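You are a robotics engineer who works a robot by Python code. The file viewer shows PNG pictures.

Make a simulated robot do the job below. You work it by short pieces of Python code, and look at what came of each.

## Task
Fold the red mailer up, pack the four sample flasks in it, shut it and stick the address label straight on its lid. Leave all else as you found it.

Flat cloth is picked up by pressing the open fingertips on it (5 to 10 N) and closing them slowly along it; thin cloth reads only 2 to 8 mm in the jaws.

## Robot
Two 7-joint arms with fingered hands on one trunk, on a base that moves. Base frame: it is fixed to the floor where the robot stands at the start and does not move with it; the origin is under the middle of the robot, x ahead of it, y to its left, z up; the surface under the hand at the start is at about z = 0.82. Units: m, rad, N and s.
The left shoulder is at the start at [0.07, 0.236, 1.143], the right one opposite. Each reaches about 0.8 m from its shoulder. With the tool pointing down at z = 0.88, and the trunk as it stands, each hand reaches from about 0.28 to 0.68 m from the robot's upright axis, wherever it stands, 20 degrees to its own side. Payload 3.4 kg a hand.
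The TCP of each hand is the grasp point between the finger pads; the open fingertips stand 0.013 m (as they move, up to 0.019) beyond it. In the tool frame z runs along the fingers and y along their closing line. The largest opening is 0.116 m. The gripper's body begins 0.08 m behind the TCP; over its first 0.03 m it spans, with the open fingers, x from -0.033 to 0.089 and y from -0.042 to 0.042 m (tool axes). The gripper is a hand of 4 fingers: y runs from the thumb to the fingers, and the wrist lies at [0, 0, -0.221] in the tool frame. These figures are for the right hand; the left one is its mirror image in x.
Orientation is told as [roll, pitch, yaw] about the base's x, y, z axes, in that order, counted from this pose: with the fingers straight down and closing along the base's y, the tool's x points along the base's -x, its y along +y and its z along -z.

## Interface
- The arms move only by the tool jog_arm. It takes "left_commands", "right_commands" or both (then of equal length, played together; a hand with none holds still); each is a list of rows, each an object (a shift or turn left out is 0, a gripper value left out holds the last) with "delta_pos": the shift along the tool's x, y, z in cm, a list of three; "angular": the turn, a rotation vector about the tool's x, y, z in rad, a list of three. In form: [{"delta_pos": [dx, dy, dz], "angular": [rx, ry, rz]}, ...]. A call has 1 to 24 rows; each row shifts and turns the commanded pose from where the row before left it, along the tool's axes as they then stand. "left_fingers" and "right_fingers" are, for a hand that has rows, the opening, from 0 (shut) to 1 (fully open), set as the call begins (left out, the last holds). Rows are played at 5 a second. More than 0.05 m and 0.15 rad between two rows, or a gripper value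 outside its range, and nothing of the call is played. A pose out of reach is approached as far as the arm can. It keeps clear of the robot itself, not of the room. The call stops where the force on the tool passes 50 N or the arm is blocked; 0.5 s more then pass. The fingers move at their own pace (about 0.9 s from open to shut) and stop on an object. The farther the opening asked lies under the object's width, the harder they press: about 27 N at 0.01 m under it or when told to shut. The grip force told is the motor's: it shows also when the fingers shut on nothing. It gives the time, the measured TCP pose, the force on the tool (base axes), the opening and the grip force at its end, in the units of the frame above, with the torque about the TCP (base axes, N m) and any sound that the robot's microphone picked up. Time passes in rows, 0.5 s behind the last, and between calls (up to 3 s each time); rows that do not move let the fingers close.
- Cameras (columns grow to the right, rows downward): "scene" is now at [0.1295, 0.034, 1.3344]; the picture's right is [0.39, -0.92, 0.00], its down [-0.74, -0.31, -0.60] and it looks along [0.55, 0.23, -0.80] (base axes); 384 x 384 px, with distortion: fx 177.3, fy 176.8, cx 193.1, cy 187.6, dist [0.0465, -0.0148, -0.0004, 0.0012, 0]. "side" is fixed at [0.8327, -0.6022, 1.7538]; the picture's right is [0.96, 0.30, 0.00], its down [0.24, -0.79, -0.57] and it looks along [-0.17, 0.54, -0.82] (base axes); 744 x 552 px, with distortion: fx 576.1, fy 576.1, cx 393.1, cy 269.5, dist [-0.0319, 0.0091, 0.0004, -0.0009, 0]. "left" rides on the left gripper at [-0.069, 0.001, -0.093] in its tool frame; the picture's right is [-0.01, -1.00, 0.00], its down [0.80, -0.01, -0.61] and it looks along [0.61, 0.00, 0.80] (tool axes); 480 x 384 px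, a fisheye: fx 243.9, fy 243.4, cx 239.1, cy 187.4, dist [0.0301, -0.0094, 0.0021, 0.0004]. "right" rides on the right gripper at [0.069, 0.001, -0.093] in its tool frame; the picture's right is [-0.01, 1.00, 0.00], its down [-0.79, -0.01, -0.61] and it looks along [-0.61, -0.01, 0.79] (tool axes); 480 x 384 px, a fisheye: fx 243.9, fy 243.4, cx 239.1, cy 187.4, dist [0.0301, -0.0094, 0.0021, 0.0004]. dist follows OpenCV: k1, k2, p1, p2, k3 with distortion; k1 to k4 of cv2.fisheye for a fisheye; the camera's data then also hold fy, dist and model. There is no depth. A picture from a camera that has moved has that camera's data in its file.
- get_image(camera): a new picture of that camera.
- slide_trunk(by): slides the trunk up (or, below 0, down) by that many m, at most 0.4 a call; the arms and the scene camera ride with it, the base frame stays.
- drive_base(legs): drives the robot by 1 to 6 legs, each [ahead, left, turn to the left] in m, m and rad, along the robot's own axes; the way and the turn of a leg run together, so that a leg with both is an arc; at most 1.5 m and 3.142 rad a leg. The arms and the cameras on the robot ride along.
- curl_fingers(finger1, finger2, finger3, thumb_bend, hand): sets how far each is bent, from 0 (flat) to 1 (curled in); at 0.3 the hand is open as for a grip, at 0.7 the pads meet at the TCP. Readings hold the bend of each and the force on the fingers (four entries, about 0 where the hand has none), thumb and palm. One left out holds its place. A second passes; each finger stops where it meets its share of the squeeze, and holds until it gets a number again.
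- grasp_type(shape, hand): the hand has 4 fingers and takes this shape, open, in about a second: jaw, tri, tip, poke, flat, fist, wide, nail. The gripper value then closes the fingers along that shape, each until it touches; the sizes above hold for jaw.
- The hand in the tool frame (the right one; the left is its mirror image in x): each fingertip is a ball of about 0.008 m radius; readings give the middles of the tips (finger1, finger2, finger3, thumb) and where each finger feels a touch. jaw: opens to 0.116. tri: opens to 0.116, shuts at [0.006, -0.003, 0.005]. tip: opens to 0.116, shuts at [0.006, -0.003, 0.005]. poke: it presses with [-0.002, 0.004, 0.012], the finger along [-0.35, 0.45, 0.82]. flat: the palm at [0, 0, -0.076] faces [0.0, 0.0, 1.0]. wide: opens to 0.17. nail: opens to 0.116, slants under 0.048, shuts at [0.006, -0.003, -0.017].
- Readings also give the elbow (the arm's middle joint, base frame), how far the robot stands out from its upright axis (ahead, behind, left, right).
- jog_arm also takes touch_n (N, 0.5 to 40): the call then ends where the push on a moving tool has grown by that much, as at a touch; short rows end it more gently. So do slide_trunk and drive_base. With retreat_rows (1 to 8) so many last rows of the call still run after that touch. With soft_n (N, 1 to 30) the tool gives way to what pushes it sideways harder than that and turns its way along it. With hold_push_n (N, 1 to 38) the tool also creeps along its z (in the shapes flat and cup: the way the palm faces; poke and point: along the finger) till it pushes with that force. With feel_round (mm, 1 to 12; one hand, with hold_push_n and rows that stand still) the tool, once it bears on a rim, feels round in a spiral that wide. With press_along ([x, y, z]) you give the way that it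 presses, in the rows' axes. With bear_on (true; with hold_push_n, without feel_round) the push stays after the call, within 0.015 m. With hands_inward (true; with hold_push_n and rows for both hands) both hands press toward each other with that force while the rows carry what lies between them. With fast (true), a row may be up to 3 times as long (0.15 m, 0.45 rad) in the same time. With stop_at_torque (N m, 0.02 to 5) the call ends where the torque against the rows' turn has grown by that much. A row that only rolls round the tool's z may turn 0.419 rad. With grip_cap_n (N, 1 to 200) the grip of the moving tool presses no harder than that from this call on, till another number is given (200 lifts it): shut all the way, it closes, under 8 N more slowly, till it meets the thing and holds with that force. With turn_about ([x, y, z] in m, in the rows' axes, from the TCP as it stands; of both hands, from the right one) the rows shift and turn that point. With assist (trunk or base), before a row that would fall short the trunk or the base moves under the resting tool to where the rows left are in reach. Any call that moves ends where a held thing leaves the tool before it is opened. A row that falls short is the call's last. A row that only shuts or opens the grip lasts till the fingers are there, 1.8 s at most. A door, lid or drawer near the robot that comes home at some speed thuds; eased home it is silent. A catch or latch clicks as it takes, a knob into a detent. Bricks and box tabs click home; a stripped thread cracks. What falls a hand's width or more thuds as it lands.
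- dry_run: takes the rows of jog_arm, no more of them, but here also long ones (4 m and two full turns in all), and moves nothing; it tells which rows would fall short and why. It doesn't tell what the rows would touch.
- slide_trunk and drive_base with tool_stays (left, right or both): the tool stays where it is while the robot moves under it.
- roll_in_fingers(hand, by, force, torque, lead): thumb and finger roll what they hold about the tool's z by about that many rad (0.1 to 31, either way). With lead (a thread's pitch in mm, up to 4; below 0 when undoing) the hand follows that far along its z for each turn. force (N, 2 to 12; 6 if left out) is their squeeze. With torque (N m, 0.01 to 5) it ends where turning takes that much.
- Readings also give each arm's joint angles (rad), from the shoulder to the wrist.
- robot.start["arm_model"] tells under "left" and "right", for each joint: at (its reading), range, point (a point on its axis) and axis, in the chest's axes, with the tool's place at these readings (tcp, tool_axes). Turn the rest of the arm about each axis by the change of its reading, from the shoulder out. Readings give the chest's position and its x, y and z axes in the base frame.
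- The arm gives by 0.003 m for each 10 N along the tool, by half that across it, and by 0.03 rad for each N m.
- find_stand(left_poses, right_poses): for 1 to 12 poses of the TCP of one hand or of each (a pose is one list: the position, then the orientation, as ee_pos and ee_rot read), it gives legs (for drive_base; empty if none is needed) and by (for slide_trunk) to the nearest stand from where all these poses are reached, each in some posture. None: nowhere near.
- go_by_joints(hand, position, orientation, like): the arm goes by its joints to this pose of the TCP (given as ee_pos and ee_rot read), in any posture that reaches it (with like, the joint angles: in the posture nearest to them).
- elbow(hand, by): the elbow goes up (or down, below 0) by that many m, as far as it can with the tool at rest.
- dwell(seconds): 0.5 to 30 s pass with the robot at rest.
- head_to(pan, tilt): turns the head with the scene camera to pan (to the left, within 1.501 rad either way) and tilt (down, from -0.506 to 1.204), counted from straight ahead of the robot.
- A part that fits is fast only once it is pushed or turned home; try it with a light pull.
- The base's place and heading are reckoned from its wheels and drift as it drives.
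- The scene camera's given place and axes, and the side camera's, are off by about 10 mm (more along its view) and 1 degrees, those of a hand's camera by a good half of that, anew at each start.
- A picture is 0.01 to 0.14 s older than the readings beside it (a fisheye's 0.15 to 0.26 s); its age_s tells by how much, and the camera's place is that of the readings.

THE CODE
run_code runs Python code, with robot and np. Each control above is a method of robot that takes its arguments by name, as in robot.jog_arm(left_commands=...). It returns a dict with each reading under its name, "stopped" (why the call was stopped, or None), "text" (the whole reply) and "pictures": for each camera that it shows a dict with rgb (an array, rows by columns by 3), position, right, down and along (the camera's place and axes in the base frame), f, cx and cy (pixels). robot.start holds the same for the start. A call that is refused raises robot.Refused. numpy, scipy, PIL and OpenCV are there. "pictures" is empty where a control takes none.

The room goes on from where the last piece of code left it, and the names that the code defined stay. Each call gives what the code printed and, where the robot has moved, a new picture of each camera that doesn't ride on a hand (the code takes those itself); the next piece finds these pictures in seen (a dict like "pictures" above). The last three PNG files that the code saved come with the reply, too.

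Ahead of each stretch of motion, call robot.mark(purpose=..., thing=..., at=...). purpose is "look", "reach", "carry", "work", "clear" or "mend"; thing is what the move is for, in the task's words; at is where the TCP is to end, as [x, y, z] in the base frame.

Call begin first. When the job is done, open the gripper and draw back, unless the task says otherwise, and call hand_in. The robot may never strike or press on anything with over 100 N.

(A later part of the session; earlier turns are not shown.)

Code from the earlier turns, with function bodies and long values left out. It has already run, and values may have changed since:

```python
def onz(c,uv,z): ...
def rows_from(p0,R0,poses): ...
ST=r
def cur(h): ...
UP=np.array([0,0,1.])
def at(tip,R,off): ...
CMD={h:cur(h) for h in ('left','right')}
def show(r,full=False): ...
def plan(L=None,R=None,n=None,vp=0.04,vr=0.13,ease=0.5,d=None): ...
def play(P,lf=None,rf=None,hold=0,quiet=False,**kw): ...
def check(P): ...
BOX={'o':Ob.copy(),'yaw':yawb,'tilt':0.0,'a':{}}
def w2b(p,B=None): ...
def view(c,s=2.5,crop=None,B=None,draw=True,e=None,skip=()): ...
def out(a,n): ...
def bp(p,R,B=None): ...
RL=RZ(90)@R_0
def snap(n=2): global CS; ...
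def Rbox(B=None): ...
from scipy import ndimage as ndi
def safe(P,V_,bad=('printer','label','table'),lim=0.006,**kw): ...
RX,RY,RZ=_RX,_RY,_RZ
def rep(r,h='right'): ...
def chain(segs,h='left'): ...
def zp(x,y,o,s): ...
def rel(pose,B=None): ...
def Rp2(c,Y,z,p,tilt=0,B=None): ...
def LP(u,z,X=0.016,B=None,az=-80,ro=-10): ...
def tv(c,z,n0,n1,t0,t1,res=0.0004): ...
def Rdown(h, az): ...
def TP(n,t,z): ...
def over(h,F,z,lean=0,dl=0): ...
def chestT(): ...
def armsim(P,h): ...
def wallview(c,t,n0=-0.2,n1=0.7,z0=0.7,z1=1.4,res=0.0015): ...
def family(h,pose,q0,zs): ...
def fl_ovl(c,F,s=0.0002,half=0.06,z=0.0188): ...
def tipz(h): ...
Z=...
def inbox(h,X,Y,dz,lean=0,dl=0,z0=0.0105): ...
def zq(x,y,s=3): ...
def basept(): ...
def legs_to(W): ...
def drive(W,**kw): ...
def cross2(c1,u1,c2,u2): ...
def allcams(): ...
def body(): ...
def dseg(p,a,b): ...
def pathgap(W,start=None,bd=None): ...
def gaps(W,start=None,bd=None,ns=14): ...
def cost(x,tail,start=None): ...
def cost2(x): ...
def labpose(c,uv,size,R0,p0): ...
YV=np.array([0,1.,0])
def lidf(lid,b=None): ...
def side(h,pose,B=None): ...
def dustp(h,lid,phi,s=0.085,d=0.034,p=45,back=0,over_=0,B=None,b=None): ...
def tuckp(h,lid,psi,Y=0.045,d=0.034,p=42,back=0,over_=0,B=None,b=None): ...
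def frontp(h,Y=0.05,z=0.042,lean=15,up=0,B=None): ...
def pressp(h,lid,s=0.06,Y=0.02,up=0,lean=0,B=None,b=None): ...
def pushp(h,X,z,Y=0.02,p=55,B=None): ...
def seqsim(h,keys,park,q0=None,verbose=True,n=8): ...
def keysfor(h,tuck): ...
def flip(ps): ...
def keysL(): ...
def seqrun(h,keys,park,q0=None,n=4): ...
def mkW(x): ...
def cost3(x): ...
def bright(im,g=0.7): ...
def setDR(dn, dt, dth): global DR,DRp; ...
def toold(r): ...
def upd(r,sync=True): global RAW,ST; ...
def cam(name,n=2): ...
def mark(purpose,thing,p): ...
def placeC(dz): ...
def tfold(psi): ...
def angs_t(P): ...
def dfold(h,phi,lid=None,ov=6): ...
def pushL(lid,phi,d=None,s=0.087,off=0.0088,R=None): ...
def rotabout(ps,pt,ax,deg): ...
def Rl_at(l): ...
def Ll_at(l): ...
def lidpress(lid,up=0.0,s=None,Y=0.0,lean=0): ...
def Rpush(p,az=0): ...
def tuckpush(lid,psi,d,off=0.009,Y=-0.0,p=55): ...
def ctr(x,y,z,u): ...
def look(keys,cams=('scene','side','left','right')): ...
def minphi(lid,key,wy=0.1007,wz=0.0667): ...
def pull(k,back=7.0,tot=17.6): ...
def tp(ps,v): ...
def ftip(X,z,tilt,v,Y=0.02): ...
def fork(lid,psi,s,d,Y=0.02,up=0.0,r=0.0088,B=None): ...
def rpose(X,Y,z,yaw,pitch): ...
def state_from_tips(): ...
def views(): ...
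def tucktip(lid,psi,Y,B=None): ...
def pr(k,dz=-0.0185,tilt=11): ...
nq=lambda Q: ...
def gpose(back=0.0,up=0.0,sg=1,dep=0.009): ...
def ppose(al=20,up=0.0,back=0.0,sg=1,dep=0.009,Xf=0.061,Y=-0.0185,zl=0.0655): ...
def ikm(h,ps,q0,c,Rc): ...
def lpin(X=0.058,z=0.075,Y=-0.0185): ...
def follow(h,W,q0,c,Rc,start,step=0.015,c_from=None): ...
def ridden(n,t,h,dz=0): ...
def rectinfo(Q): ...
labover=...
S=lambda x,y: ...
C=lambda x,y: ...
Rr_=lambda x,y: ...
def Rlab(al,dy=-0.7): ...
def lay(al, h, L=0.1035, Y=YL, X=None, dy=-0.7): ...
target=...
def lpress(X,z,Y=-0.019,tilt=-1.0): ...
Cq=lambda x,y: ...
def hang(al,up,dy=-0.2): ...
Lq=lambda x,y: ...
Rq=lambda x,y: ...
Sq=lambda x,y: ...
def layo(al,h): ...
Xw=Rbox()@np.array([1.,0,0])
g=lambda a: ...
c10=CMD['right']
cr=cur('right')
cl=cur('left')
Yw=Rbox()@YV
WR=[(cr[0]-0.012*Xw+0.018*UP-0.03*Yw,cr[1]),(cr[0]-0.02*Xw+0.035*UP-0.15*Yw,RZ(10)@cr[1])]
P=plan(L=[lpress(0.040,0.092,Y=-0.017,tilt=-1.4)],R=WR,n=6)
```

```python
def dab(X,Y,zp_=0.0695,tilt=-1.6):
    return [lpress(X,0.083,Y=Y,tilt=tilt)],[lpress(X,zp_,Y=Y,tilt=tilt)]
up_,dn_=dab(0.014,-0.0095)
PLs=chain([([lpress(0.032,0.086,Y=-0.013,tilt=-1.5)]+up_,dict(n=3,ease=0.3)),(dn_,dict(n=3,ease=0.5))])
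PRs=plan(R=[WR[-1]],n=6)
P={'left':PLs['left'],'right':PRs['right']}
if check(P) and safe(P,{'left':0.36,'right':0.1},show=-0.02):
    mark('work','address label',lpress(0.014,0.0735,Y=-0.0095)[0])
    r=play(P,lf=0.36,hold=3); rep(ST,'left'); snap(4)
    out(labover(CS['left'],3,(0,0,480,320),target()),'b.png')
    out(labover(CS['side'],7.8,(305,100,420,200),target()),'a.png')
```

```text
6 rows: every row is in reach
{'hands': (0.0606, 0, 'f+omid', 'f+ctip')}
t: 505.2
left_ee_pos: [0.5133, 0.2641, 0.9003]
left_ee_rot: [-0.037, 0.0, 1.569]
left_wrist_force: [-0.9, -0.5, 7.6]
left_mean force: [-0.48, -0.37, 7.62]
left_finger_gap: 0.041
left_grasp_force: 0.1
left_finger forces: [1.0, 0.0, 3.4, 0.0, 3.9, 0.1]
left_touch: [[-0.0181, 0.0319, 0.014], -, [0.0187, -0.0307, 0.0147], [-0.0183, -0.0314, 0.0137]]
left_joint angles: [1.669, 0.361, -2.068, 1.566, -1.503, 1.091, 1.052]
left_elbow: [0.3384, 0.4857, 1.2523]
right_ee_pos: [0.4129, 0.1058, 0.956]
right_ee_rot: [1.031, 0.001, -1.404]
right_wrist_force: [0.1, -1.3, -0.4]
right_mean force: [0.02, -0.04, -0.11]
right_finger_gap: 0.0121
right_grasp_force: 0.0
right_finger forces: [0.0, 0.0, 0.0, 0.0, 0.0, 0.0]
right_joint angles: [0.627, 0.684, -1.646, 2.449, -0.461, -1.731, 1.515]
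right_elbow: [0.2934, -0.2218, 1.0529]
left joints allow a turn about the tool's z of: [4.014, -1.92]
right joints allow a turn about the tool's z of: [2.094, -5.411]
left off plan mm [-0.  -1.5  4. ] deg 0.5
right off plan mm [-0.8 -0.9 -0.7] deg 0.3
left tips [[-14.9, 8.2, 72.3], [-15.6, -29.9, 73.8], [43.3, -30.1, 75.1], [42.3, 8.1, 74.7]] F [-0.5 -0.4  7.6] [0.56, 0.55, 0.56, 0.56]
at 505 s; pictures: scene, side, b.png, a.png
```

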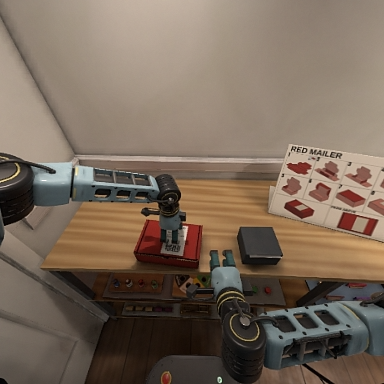

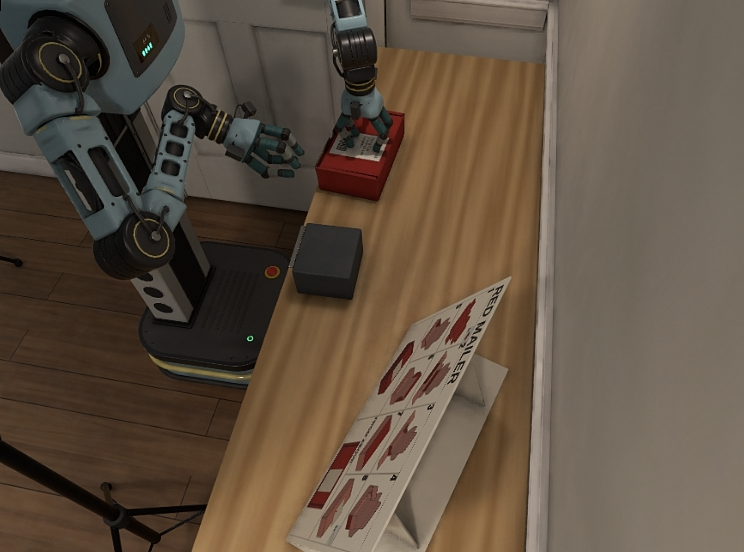

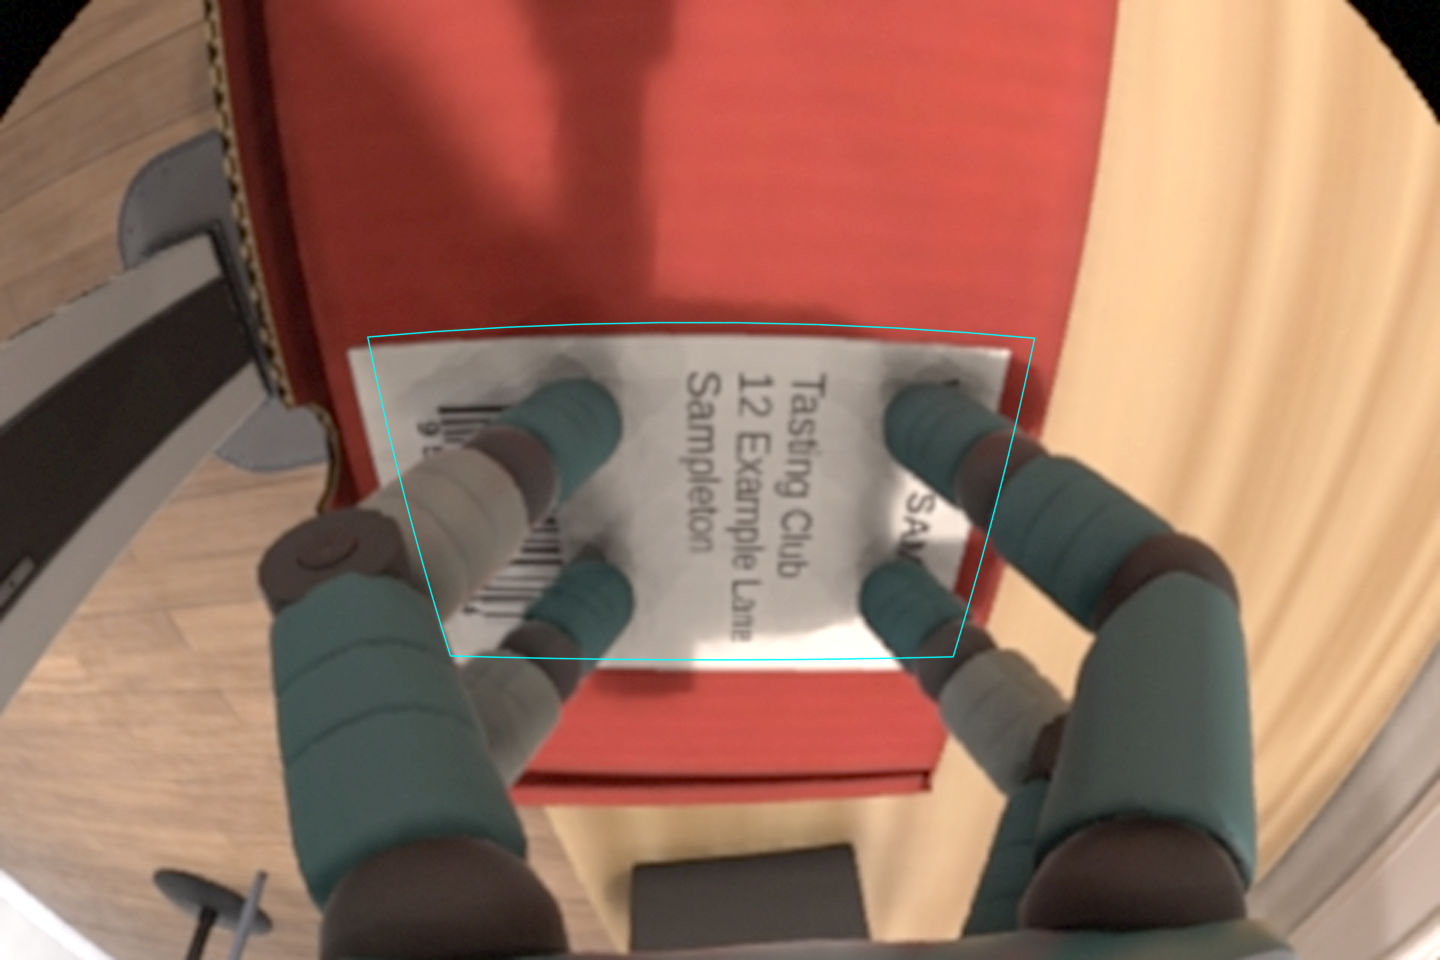

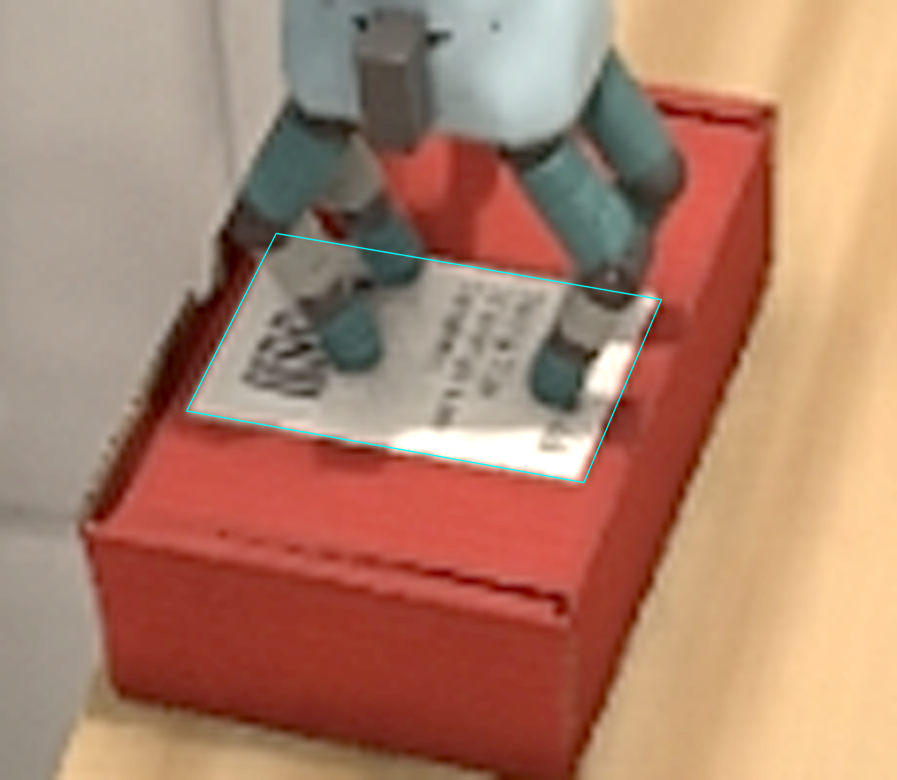

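```python
r=play(plan(L=[lpress(0.014,0.0658,Y=-0.0095,tilt=-3.3)],n=2),hold=3); rep(ST,'left')
```

```text
t: 506.3
left_ee_pos: [0.5115, 0.2631, 0.9006]
left_ee_rot: [-0.052, 0.0, 1.571]
left_wrist_force: [-1.2, 2.6, 18.1]
left_mean force: [-1.68, 2.12, 17.62]
left_finger_gap: 0.0421
left_grasp_force: 0.1
left_finger forces: [8.1, 9.6, 0.3, 0.2, 0.0, 0.0]
left_touch: [[-0.0182, 0.0313, 0.0133], [0.019, 0.0315, 0.0133], [0.0194, -0.0312, 0.0141], -]
left_joint angles: [1.67, 0.361, -2.073, 1.576, -1.518, 1.08, 1.066]
left_elbow: [0.3399, 0.4842, 1.2535]
right_ee_pos: [0.4118, 0.1054, 0.9553]
right_ee_rot: [1.031, 0.001, -1.404]
right_wrist_force: [-0.4, 1.0, 0.6]
right_mean force: [-0.12, -0.23, -0.25]
right_finger_gap: 0.0121
right_grasp_force: 0.0
right_finger forces: [0.1, 0.1, 0.0, 0.0, 0.0, 0.0]
right_joint angles: [0.627, 0.684, -1.644, 2.447, -0.459, -1.73, 1.515]
right_elbow: [0.2934, -0.2218, 1.0529]
left joints allow a turn about the tool's z of: [4.014, -1.92]
left off plan mm [-1.6 -2.5  8. ] deg 0.3
left tips [[-16.8, 7.1, 73.2], [-17.3, -31.0, 73.7], [41.6, -31.1, 75.8], [40.7, 7.2, 74.7]] F [-1.7  2.1 17.6] [0.56, 0.56, 0.55, 0.56]
at 506 s; pictures: scene, side
```

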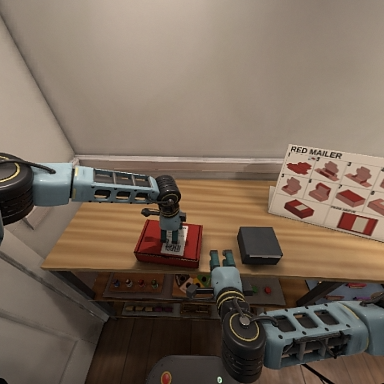

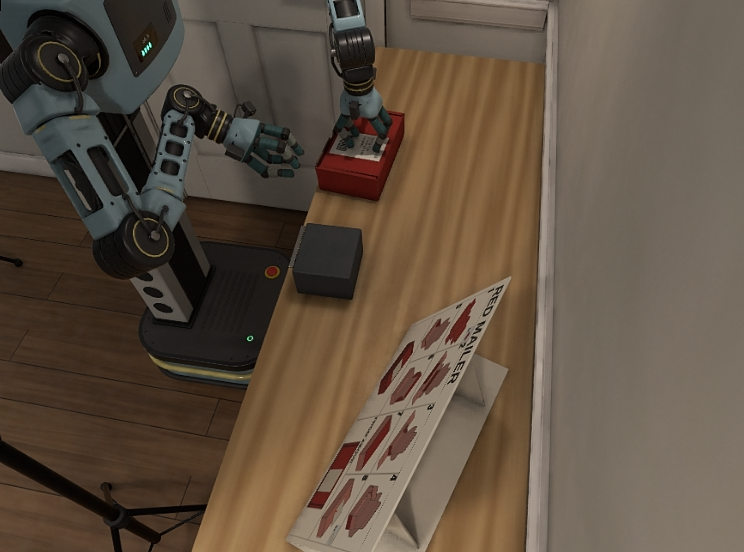

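```python
def dabgo(X,Y,zc,tilt=-2.4):
    a=w2b(CMD['left'][0]); zt=0.0815
    Wa=[lpress(a[0],zt,Y=a[1],tilt=tilt)]; Wb=[lpress(X,zt,Y=Y,tilt=tilt)]; Wc=[lpress(X,zc,Y=Y,tilt=tilt)]
    mark('work','address label',lpress(X,0.0735,Y=Y)[0])
    P=chain([(Wa,dict(n=2,ease=0)),(Wb,dict(n=2,ease=0.2)),(Wc,dict(n=3,ease=0.5))])
    r=play(P,hold=3,quiet=True)
    if r['stopped'] and 'held thing' in r['stopped']:
        print('  (call ended as the tips lost touch)')
        P=chain([(Wb,dict(n=2,ease=0.2)),(Wc,dict(n=3,ease=0.5))]); r=play(P,hold=3,quiet=True)
    print(r['stopped'],r['left_finger forces']); rep(ST,'left'); return r
r=dabgo(-0.018,-0.0095,0.0652)
snap(3); out(labover(CS['left'],3,(0,0,480,320),target()),'b.png')
```

```text
None [7.2, 7.1, 0.0, 0.0, 4.0, 0.0]
left tips [[-47.3, 6.5, 71.2], [-46.5, -31.9, 71.6], [10.3, -31.9, 72.4], [10.3, 6.4, 72.0]] F [-0.8  1.9 18.1] [0.56, 0.56, 0.56, 0.56]
at 509 s; pictures: scene, side, b.png
```

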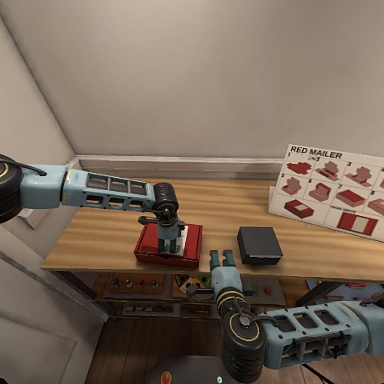

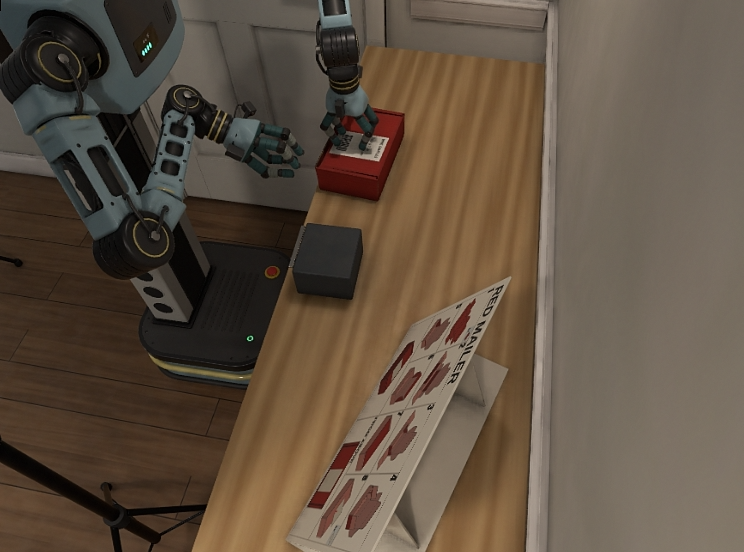

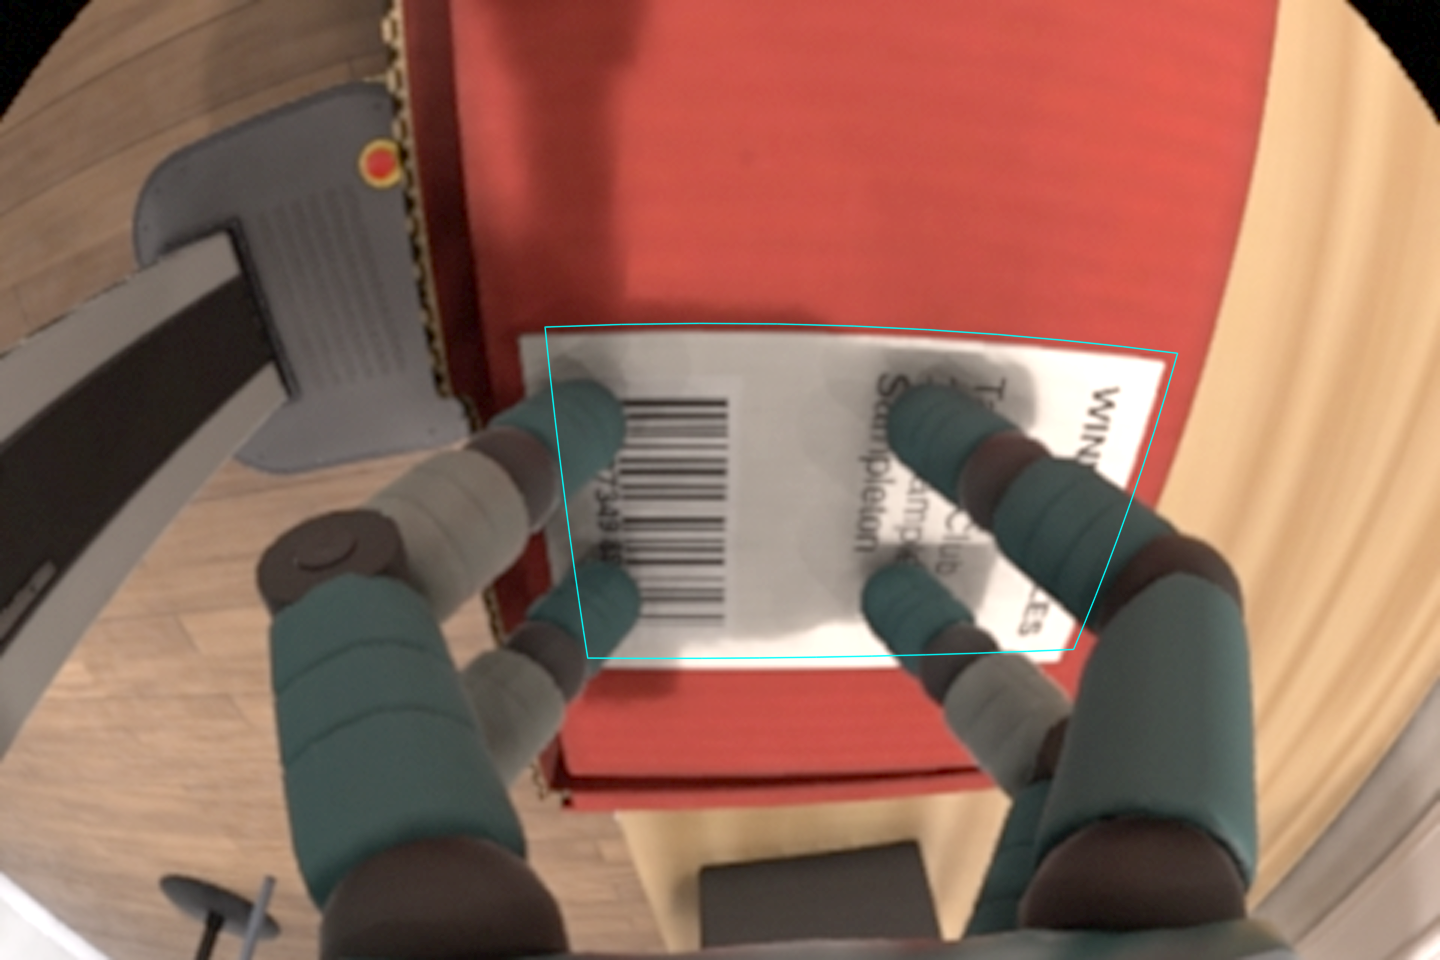

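```python
_lp=lpress
def lpress(X,z,Y=-0.019,tilt=-1.0,roll=0.5): return bp(*at([X,Y,z],RX(roll)@RY(tilt)@RL,[0,0,0.005]))
r=dabgo(-0.018,-0.0275,0.0650,tilt=-1.9)
r=dabgo(0.016,-0.0275,0.0662,tilt=-2.2)
```

```text
None [2.4, 7.8, 5.7, 0.0, 2.4, 0.1]
left tips [[-48.9, -10.2, 72.0], [-49.7, -49.2, 71.5], [8.6, -48.6, 73.0], [8.6, -10.3, 72.9]] F [-1.   2.5 17.3] [0.56, 0.56, 0.56, 0.56]
None [3.2, 7.3, 5.8, 0.0, 2.6, 0.1]
left tips [[-14.0, -10.1, 74.4], [-14.8, -49.2, 73.9], [43.9, -48.7, 75.6], [43.5, -10.3, 75.3]] F [-1.1  2.3 17.7] [0.56, 0.56, 0.56, 0.56]
at 513 s; pictures: scene, side
```

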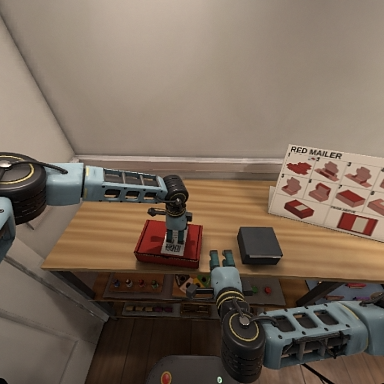

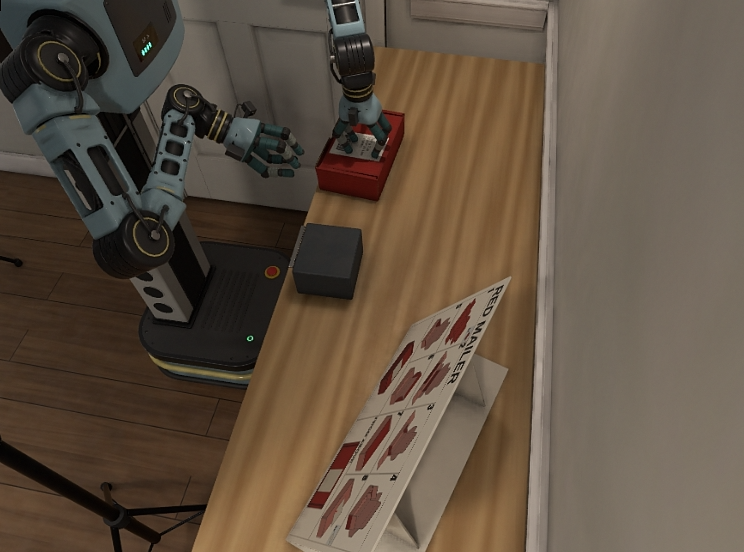

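```python
E=lpress(0.0,0.20,Y=-0.005,tilt=0,roll=0)
mark('clear','address label',E[0])
r=play(plan(L=[lpress(0.016,0.098,Y=-0.0275,tilt=-1.8)],n=2,ease=0),quiet=True); print(r['stopped'])
P=plan(L=[E],n=4); 
if check(P) and safe({'left':P['left'],'right':[CMD['right']]*len(P['left'])},{'left':0.8,'right':0.6},show=0.03):
    r=upd(robot.jog_arm(left_commands=rows_from(*CMD['left'],P['left']),right_commands=Z*len(P['left']),left_fingers=0.8,right_fingers=0.6,grip_cap_n=200)); show(r)
snap(6)
out(bright(view(CS['left'],4,(110,0,400,250),draw=False)),'b.png')
out(np.hstack([bright(view(CS['side'],8,(305,100,420,205),draw=False)),bright(view(CS['scene'],11.2,(130,200,210,275),draw=False))]),'a.png')
out(bright(view(CS['right'],3,draw=False)),'c.png')
```

```text
None
4 rows: every row is in reach
{'hands': (0.086, 0, 'f+oprox', 'f+ctip')}
t: 516.8
left_ee_pos: [0.4974, 0.2688, 1.0256]
left_ee_rot: [-0.006, -0.002, 1.568]
left_wrist_force: [0.5, 0.9, 0.0]
left_finger_gap: 0.0938
left_grasp_force: 0.0
left_finger forces: [0.1, 0.1, 0.1, 0.1, 0.0, 0.0]
left_joint angles: [1.902, 0.468, -1.941, 1.703, -1.307, 1.325, 1.026]
left_elbow: [0.3149, 0.5086, 1.3152]
right_ee_pos: [0.4124, 0.107, 0.9565]
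right_ee_rot: [1.031, 0.001, -1.404]
right_wrist_force: [-0.8, 0.1, 0.8]
right_finger_gap: 0.0694
right_grasp_force: 0.0
right_finger forces: [0.0, 0.1, 0.0, 0.0, 0.0, 0.0]
right_joint angles: [0.625, 0.681, -1.646, 2.456, -0.463, -1.74, 1.51]
right_elbow: [0.2903, -0.2188, 1.0538]
left joints allow a turn about the tool's z of: [4.014, -2.269]
right joints allow a turn about the tool's z of: [2.094, -5.411]
at 517 s; pictures: scene, side, b.png, a.png, c.png
```

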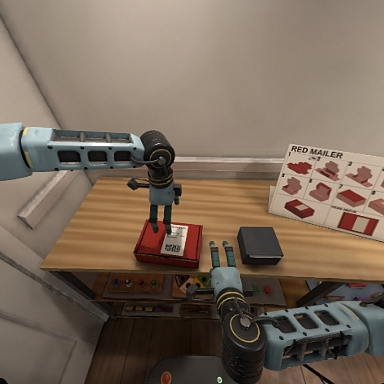

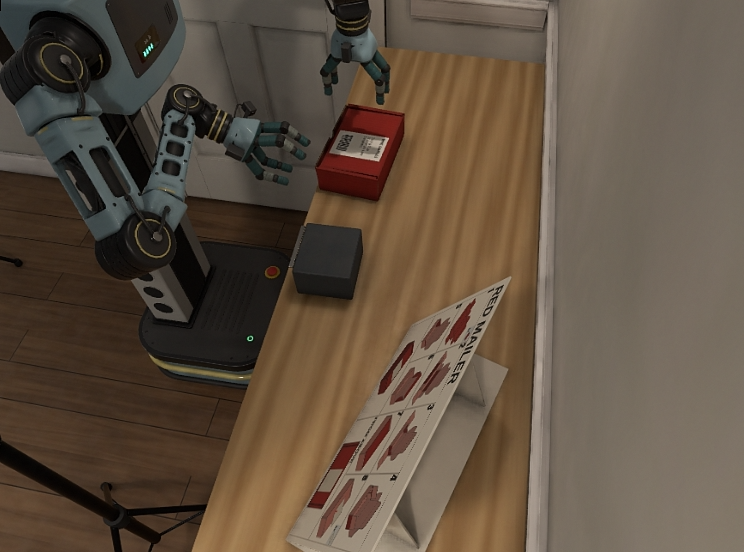

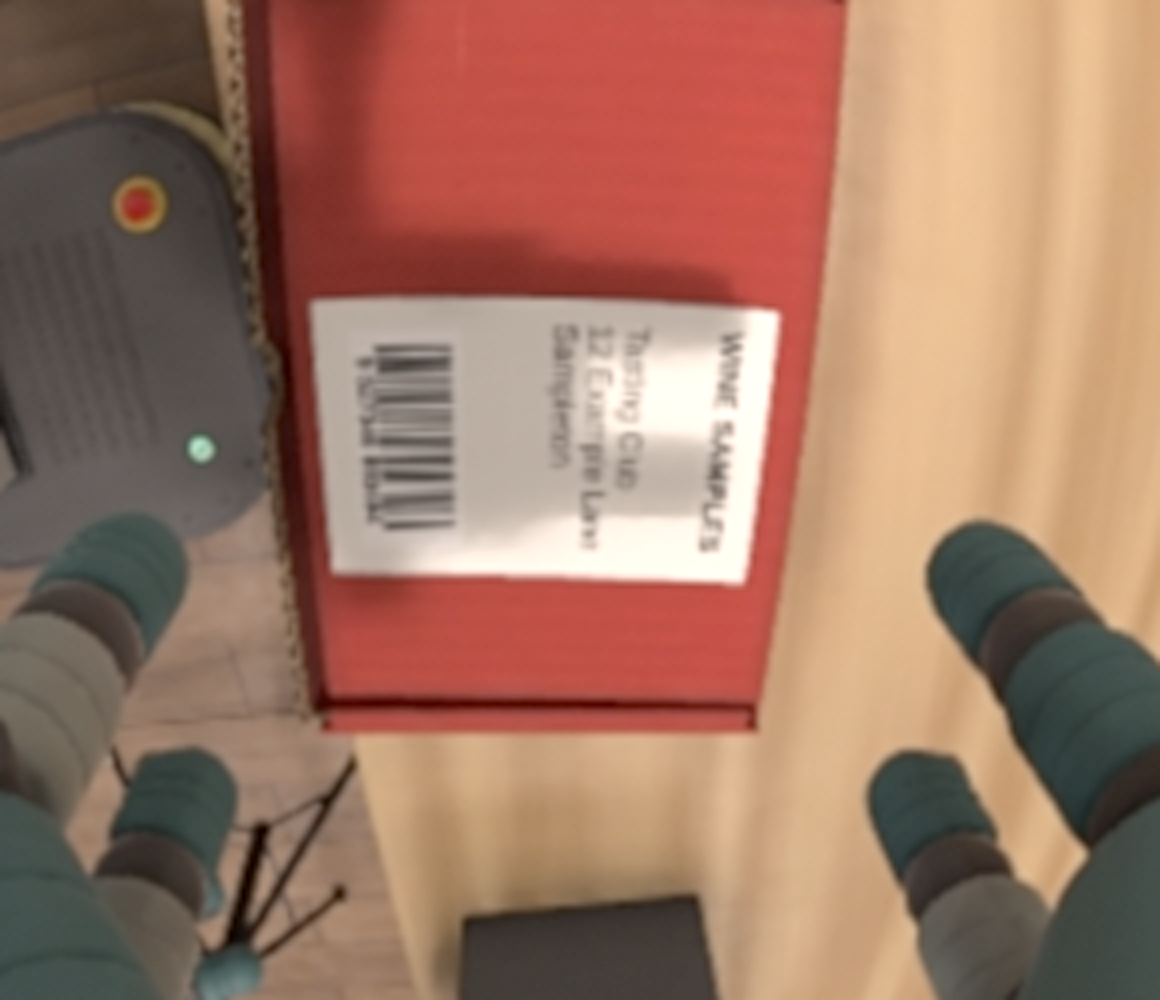

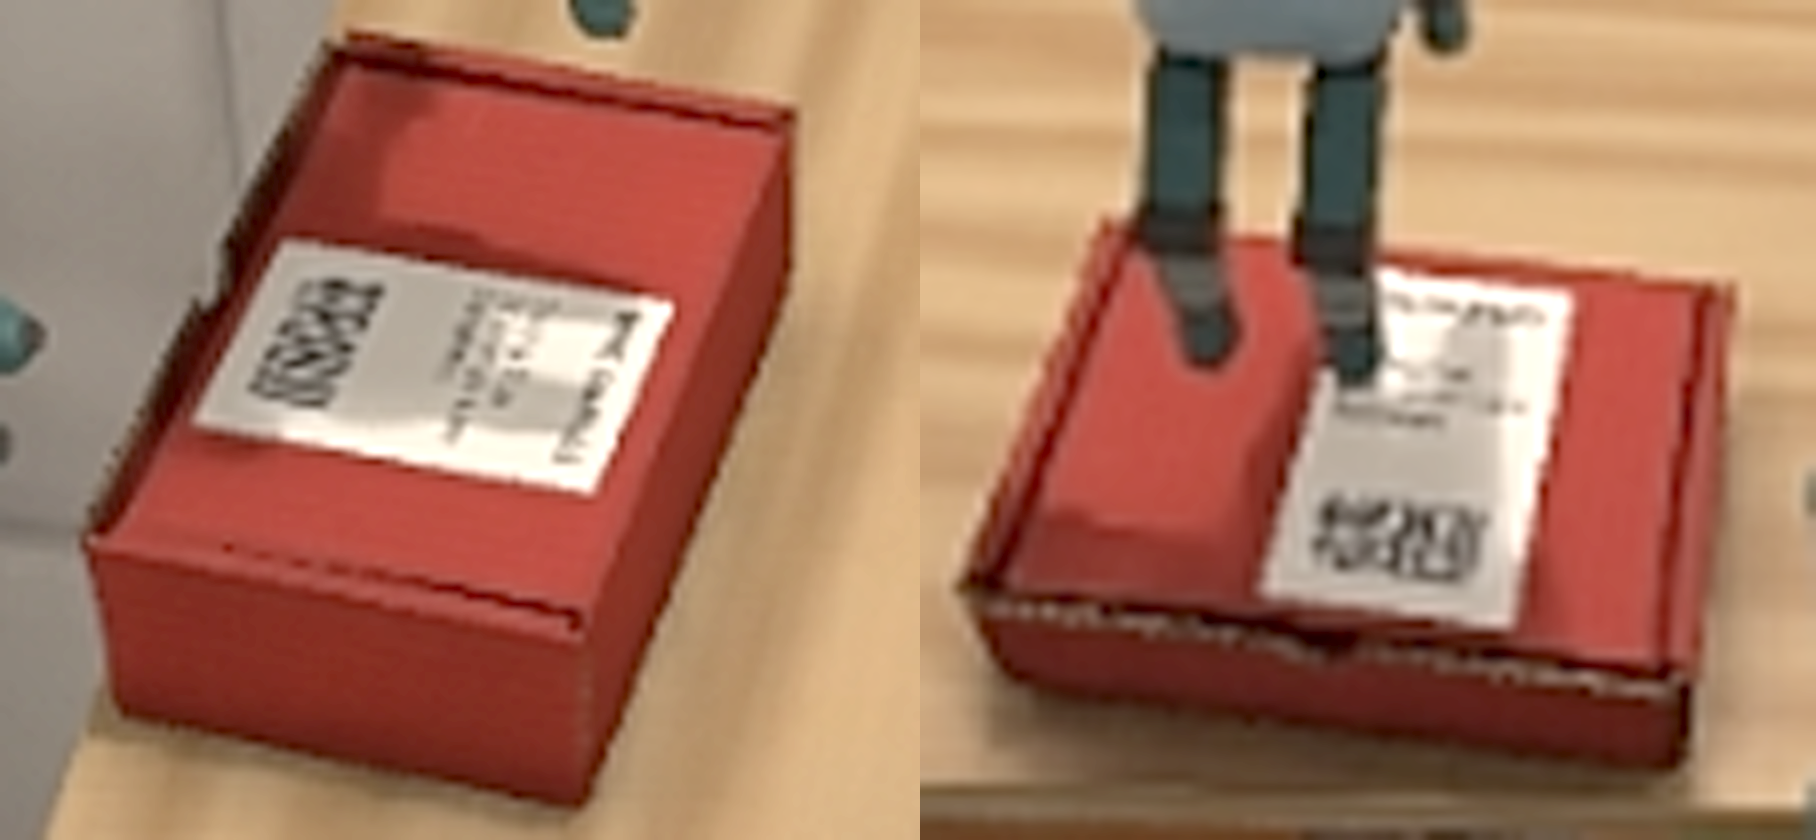

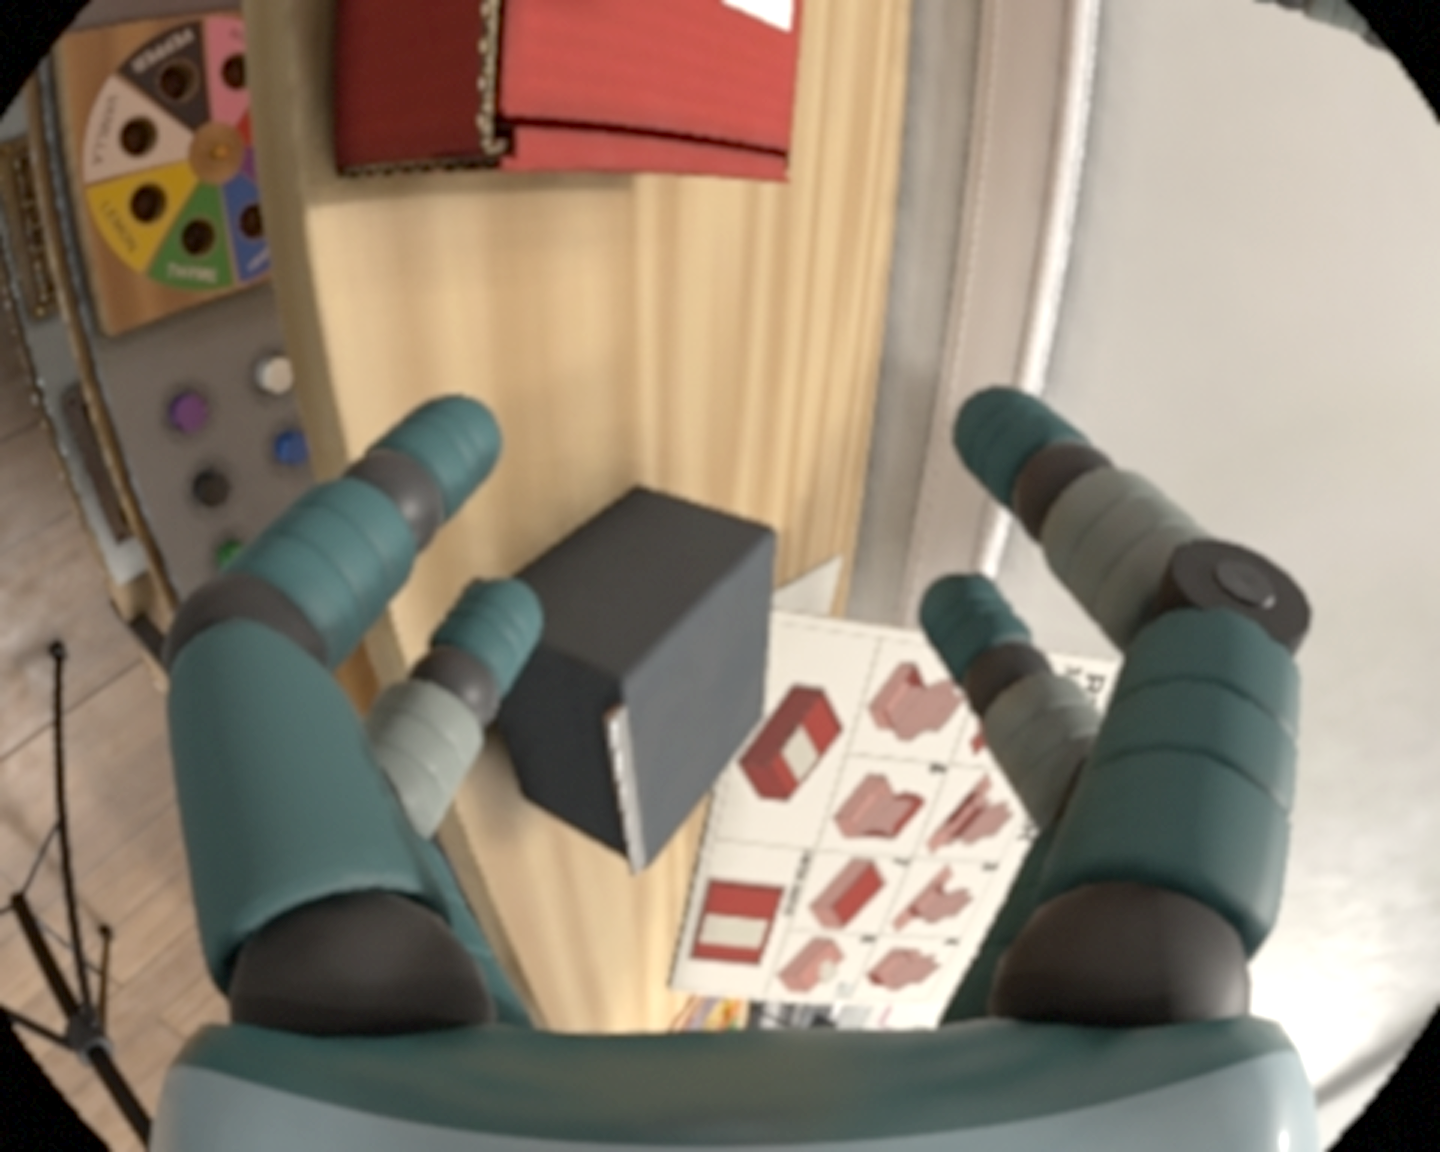

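```python
before=np.array(CS['side']['rgb']).astype(float)
r=upd(robot.dwell(seconds=4)); snap(6)
print('side picture change in mailer region: max %.1f mean %.2f'%(lambda d:(d.max(),d.mean()))(np.abs(ndi.gaussian_filter((np.array(CS['side']['rgb'])-before)[104:200,315:408].mean(2),1))))
Lq=lambda x,y:zp(x,y,(110,0),4)
def onlid(uv):
    z=0.886
    for _ in range(3): p=onz(CS['left'],np.array([uv]),z); z=BOX['o'][2]+0.0655+0.03*(w2b(p)[0]-0.03)
    return w2b(p)[:2]*1000
lab=np.array([onlid(Lq(*u)) for u in [(311,299),(781,312),(743,583),(332,571)]])
rear=np.array([onlid(Lq(*u)) for u in [(846,5),(815,350),(760,700)]]); front=np.array([onlid(Lq(*u)) for u in [(270,5),(290,350),(328,700)]])
ang=lambda a,b:np.degrees(np.arctan2(*(b-a)[::-1]))
print('label',lab.round(1).tolist()); print('rear',rear.round(1).tolist(),'front',front.round(1).tolist())
print('label edges',[round(v,1) for v in (ang(lab[0],lab[1]),ang(lab[3],lab[2]),ang(lab[2],lab[1])-90,ang(lab[3],lab[0])-90)],'lid edges',[round(v,1) for v in (ang(rear[2],rear[0])-90,ang(front[2],front[0])-90)])
out(bright(view(CS['side'],2,draw=False)),'a.png')
```

```text
side picture change in mailer region: max 1.7 mean 0.14
label [[-60.0, 19.7], [55.8, 18.6], [54.6, -58.4], [-60.6, -57.1]]
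rear [[65.1, 96.6], [65.7, 9.5], [65.2, -98.0]] front [[-66.0, 93.6], [-66.4, 6.7], [-66.3, -101.2]]
label edges [np.float64(-0.5), np.float64(-0.6), np.float64(-0.9), np.float64(-0.5)] lid edges [np.float64(0.0), np.float64(-0.1)]
at 521 s; pictures: scene, side, a.png
```

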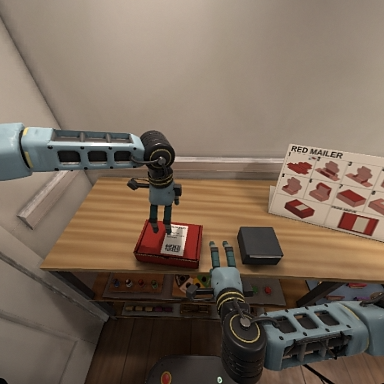

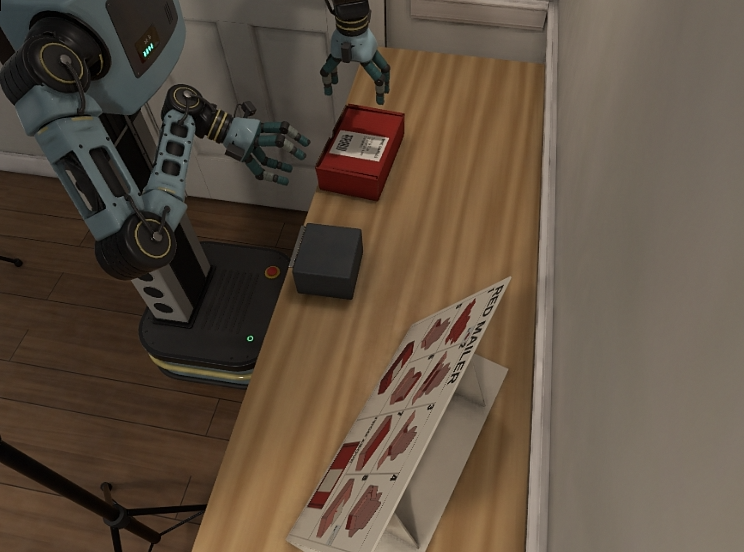

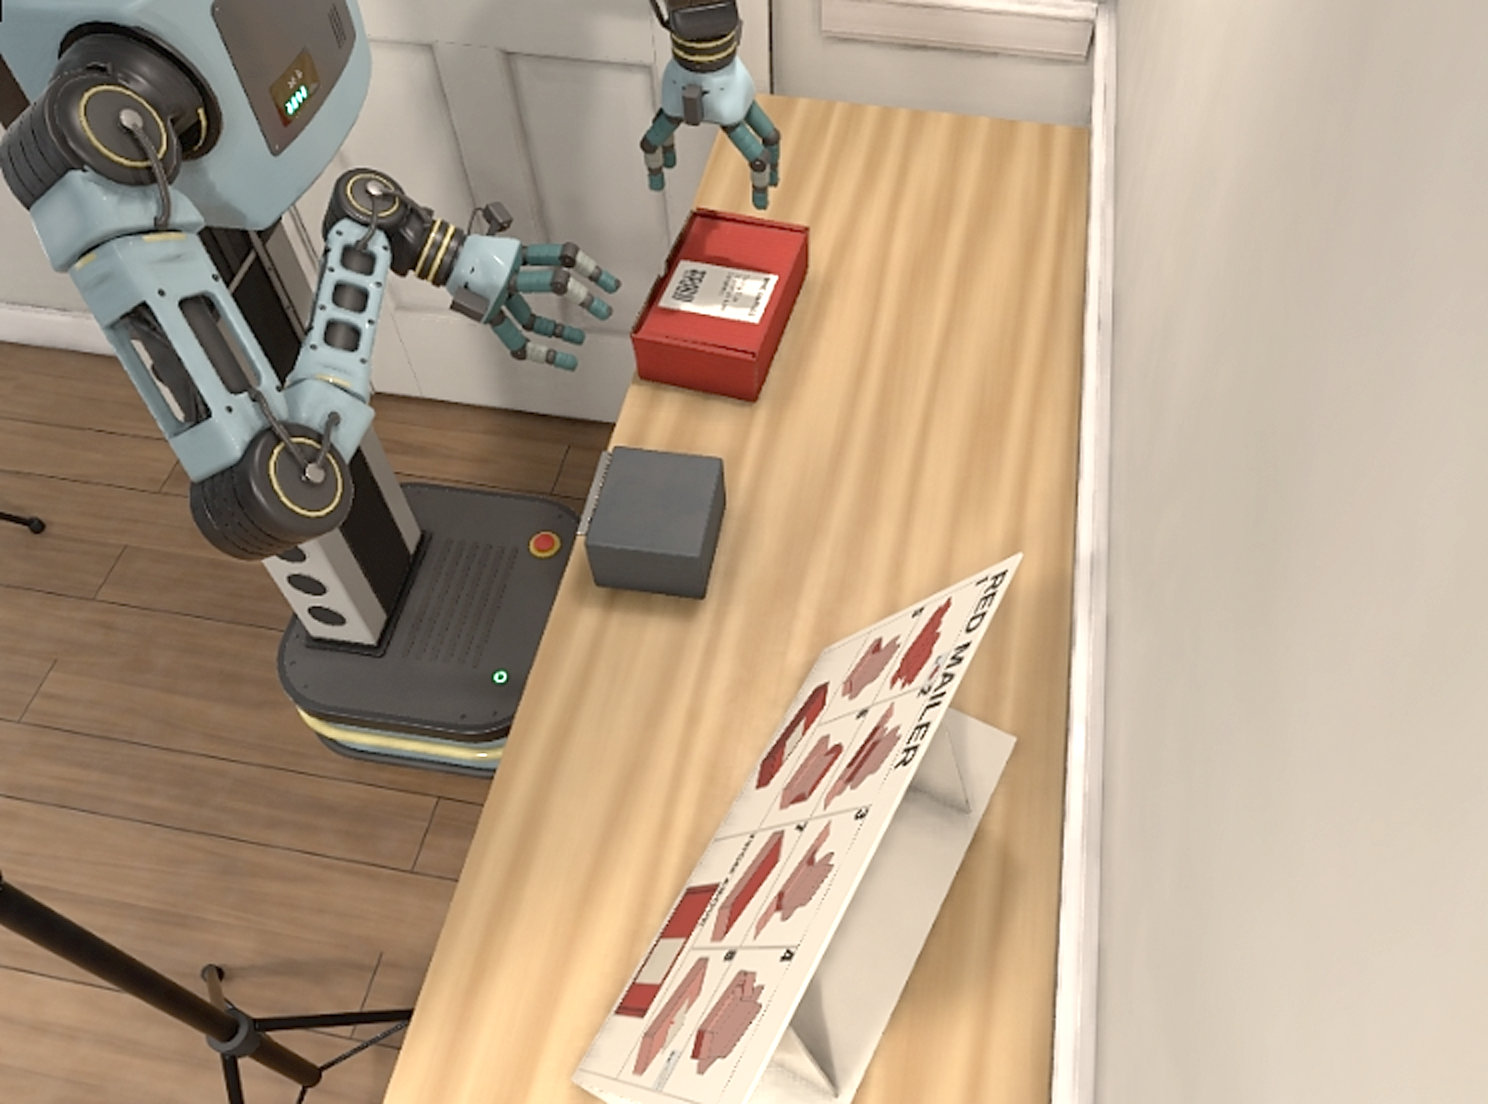

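Request:
hand_in()

```text
Handed in.
```

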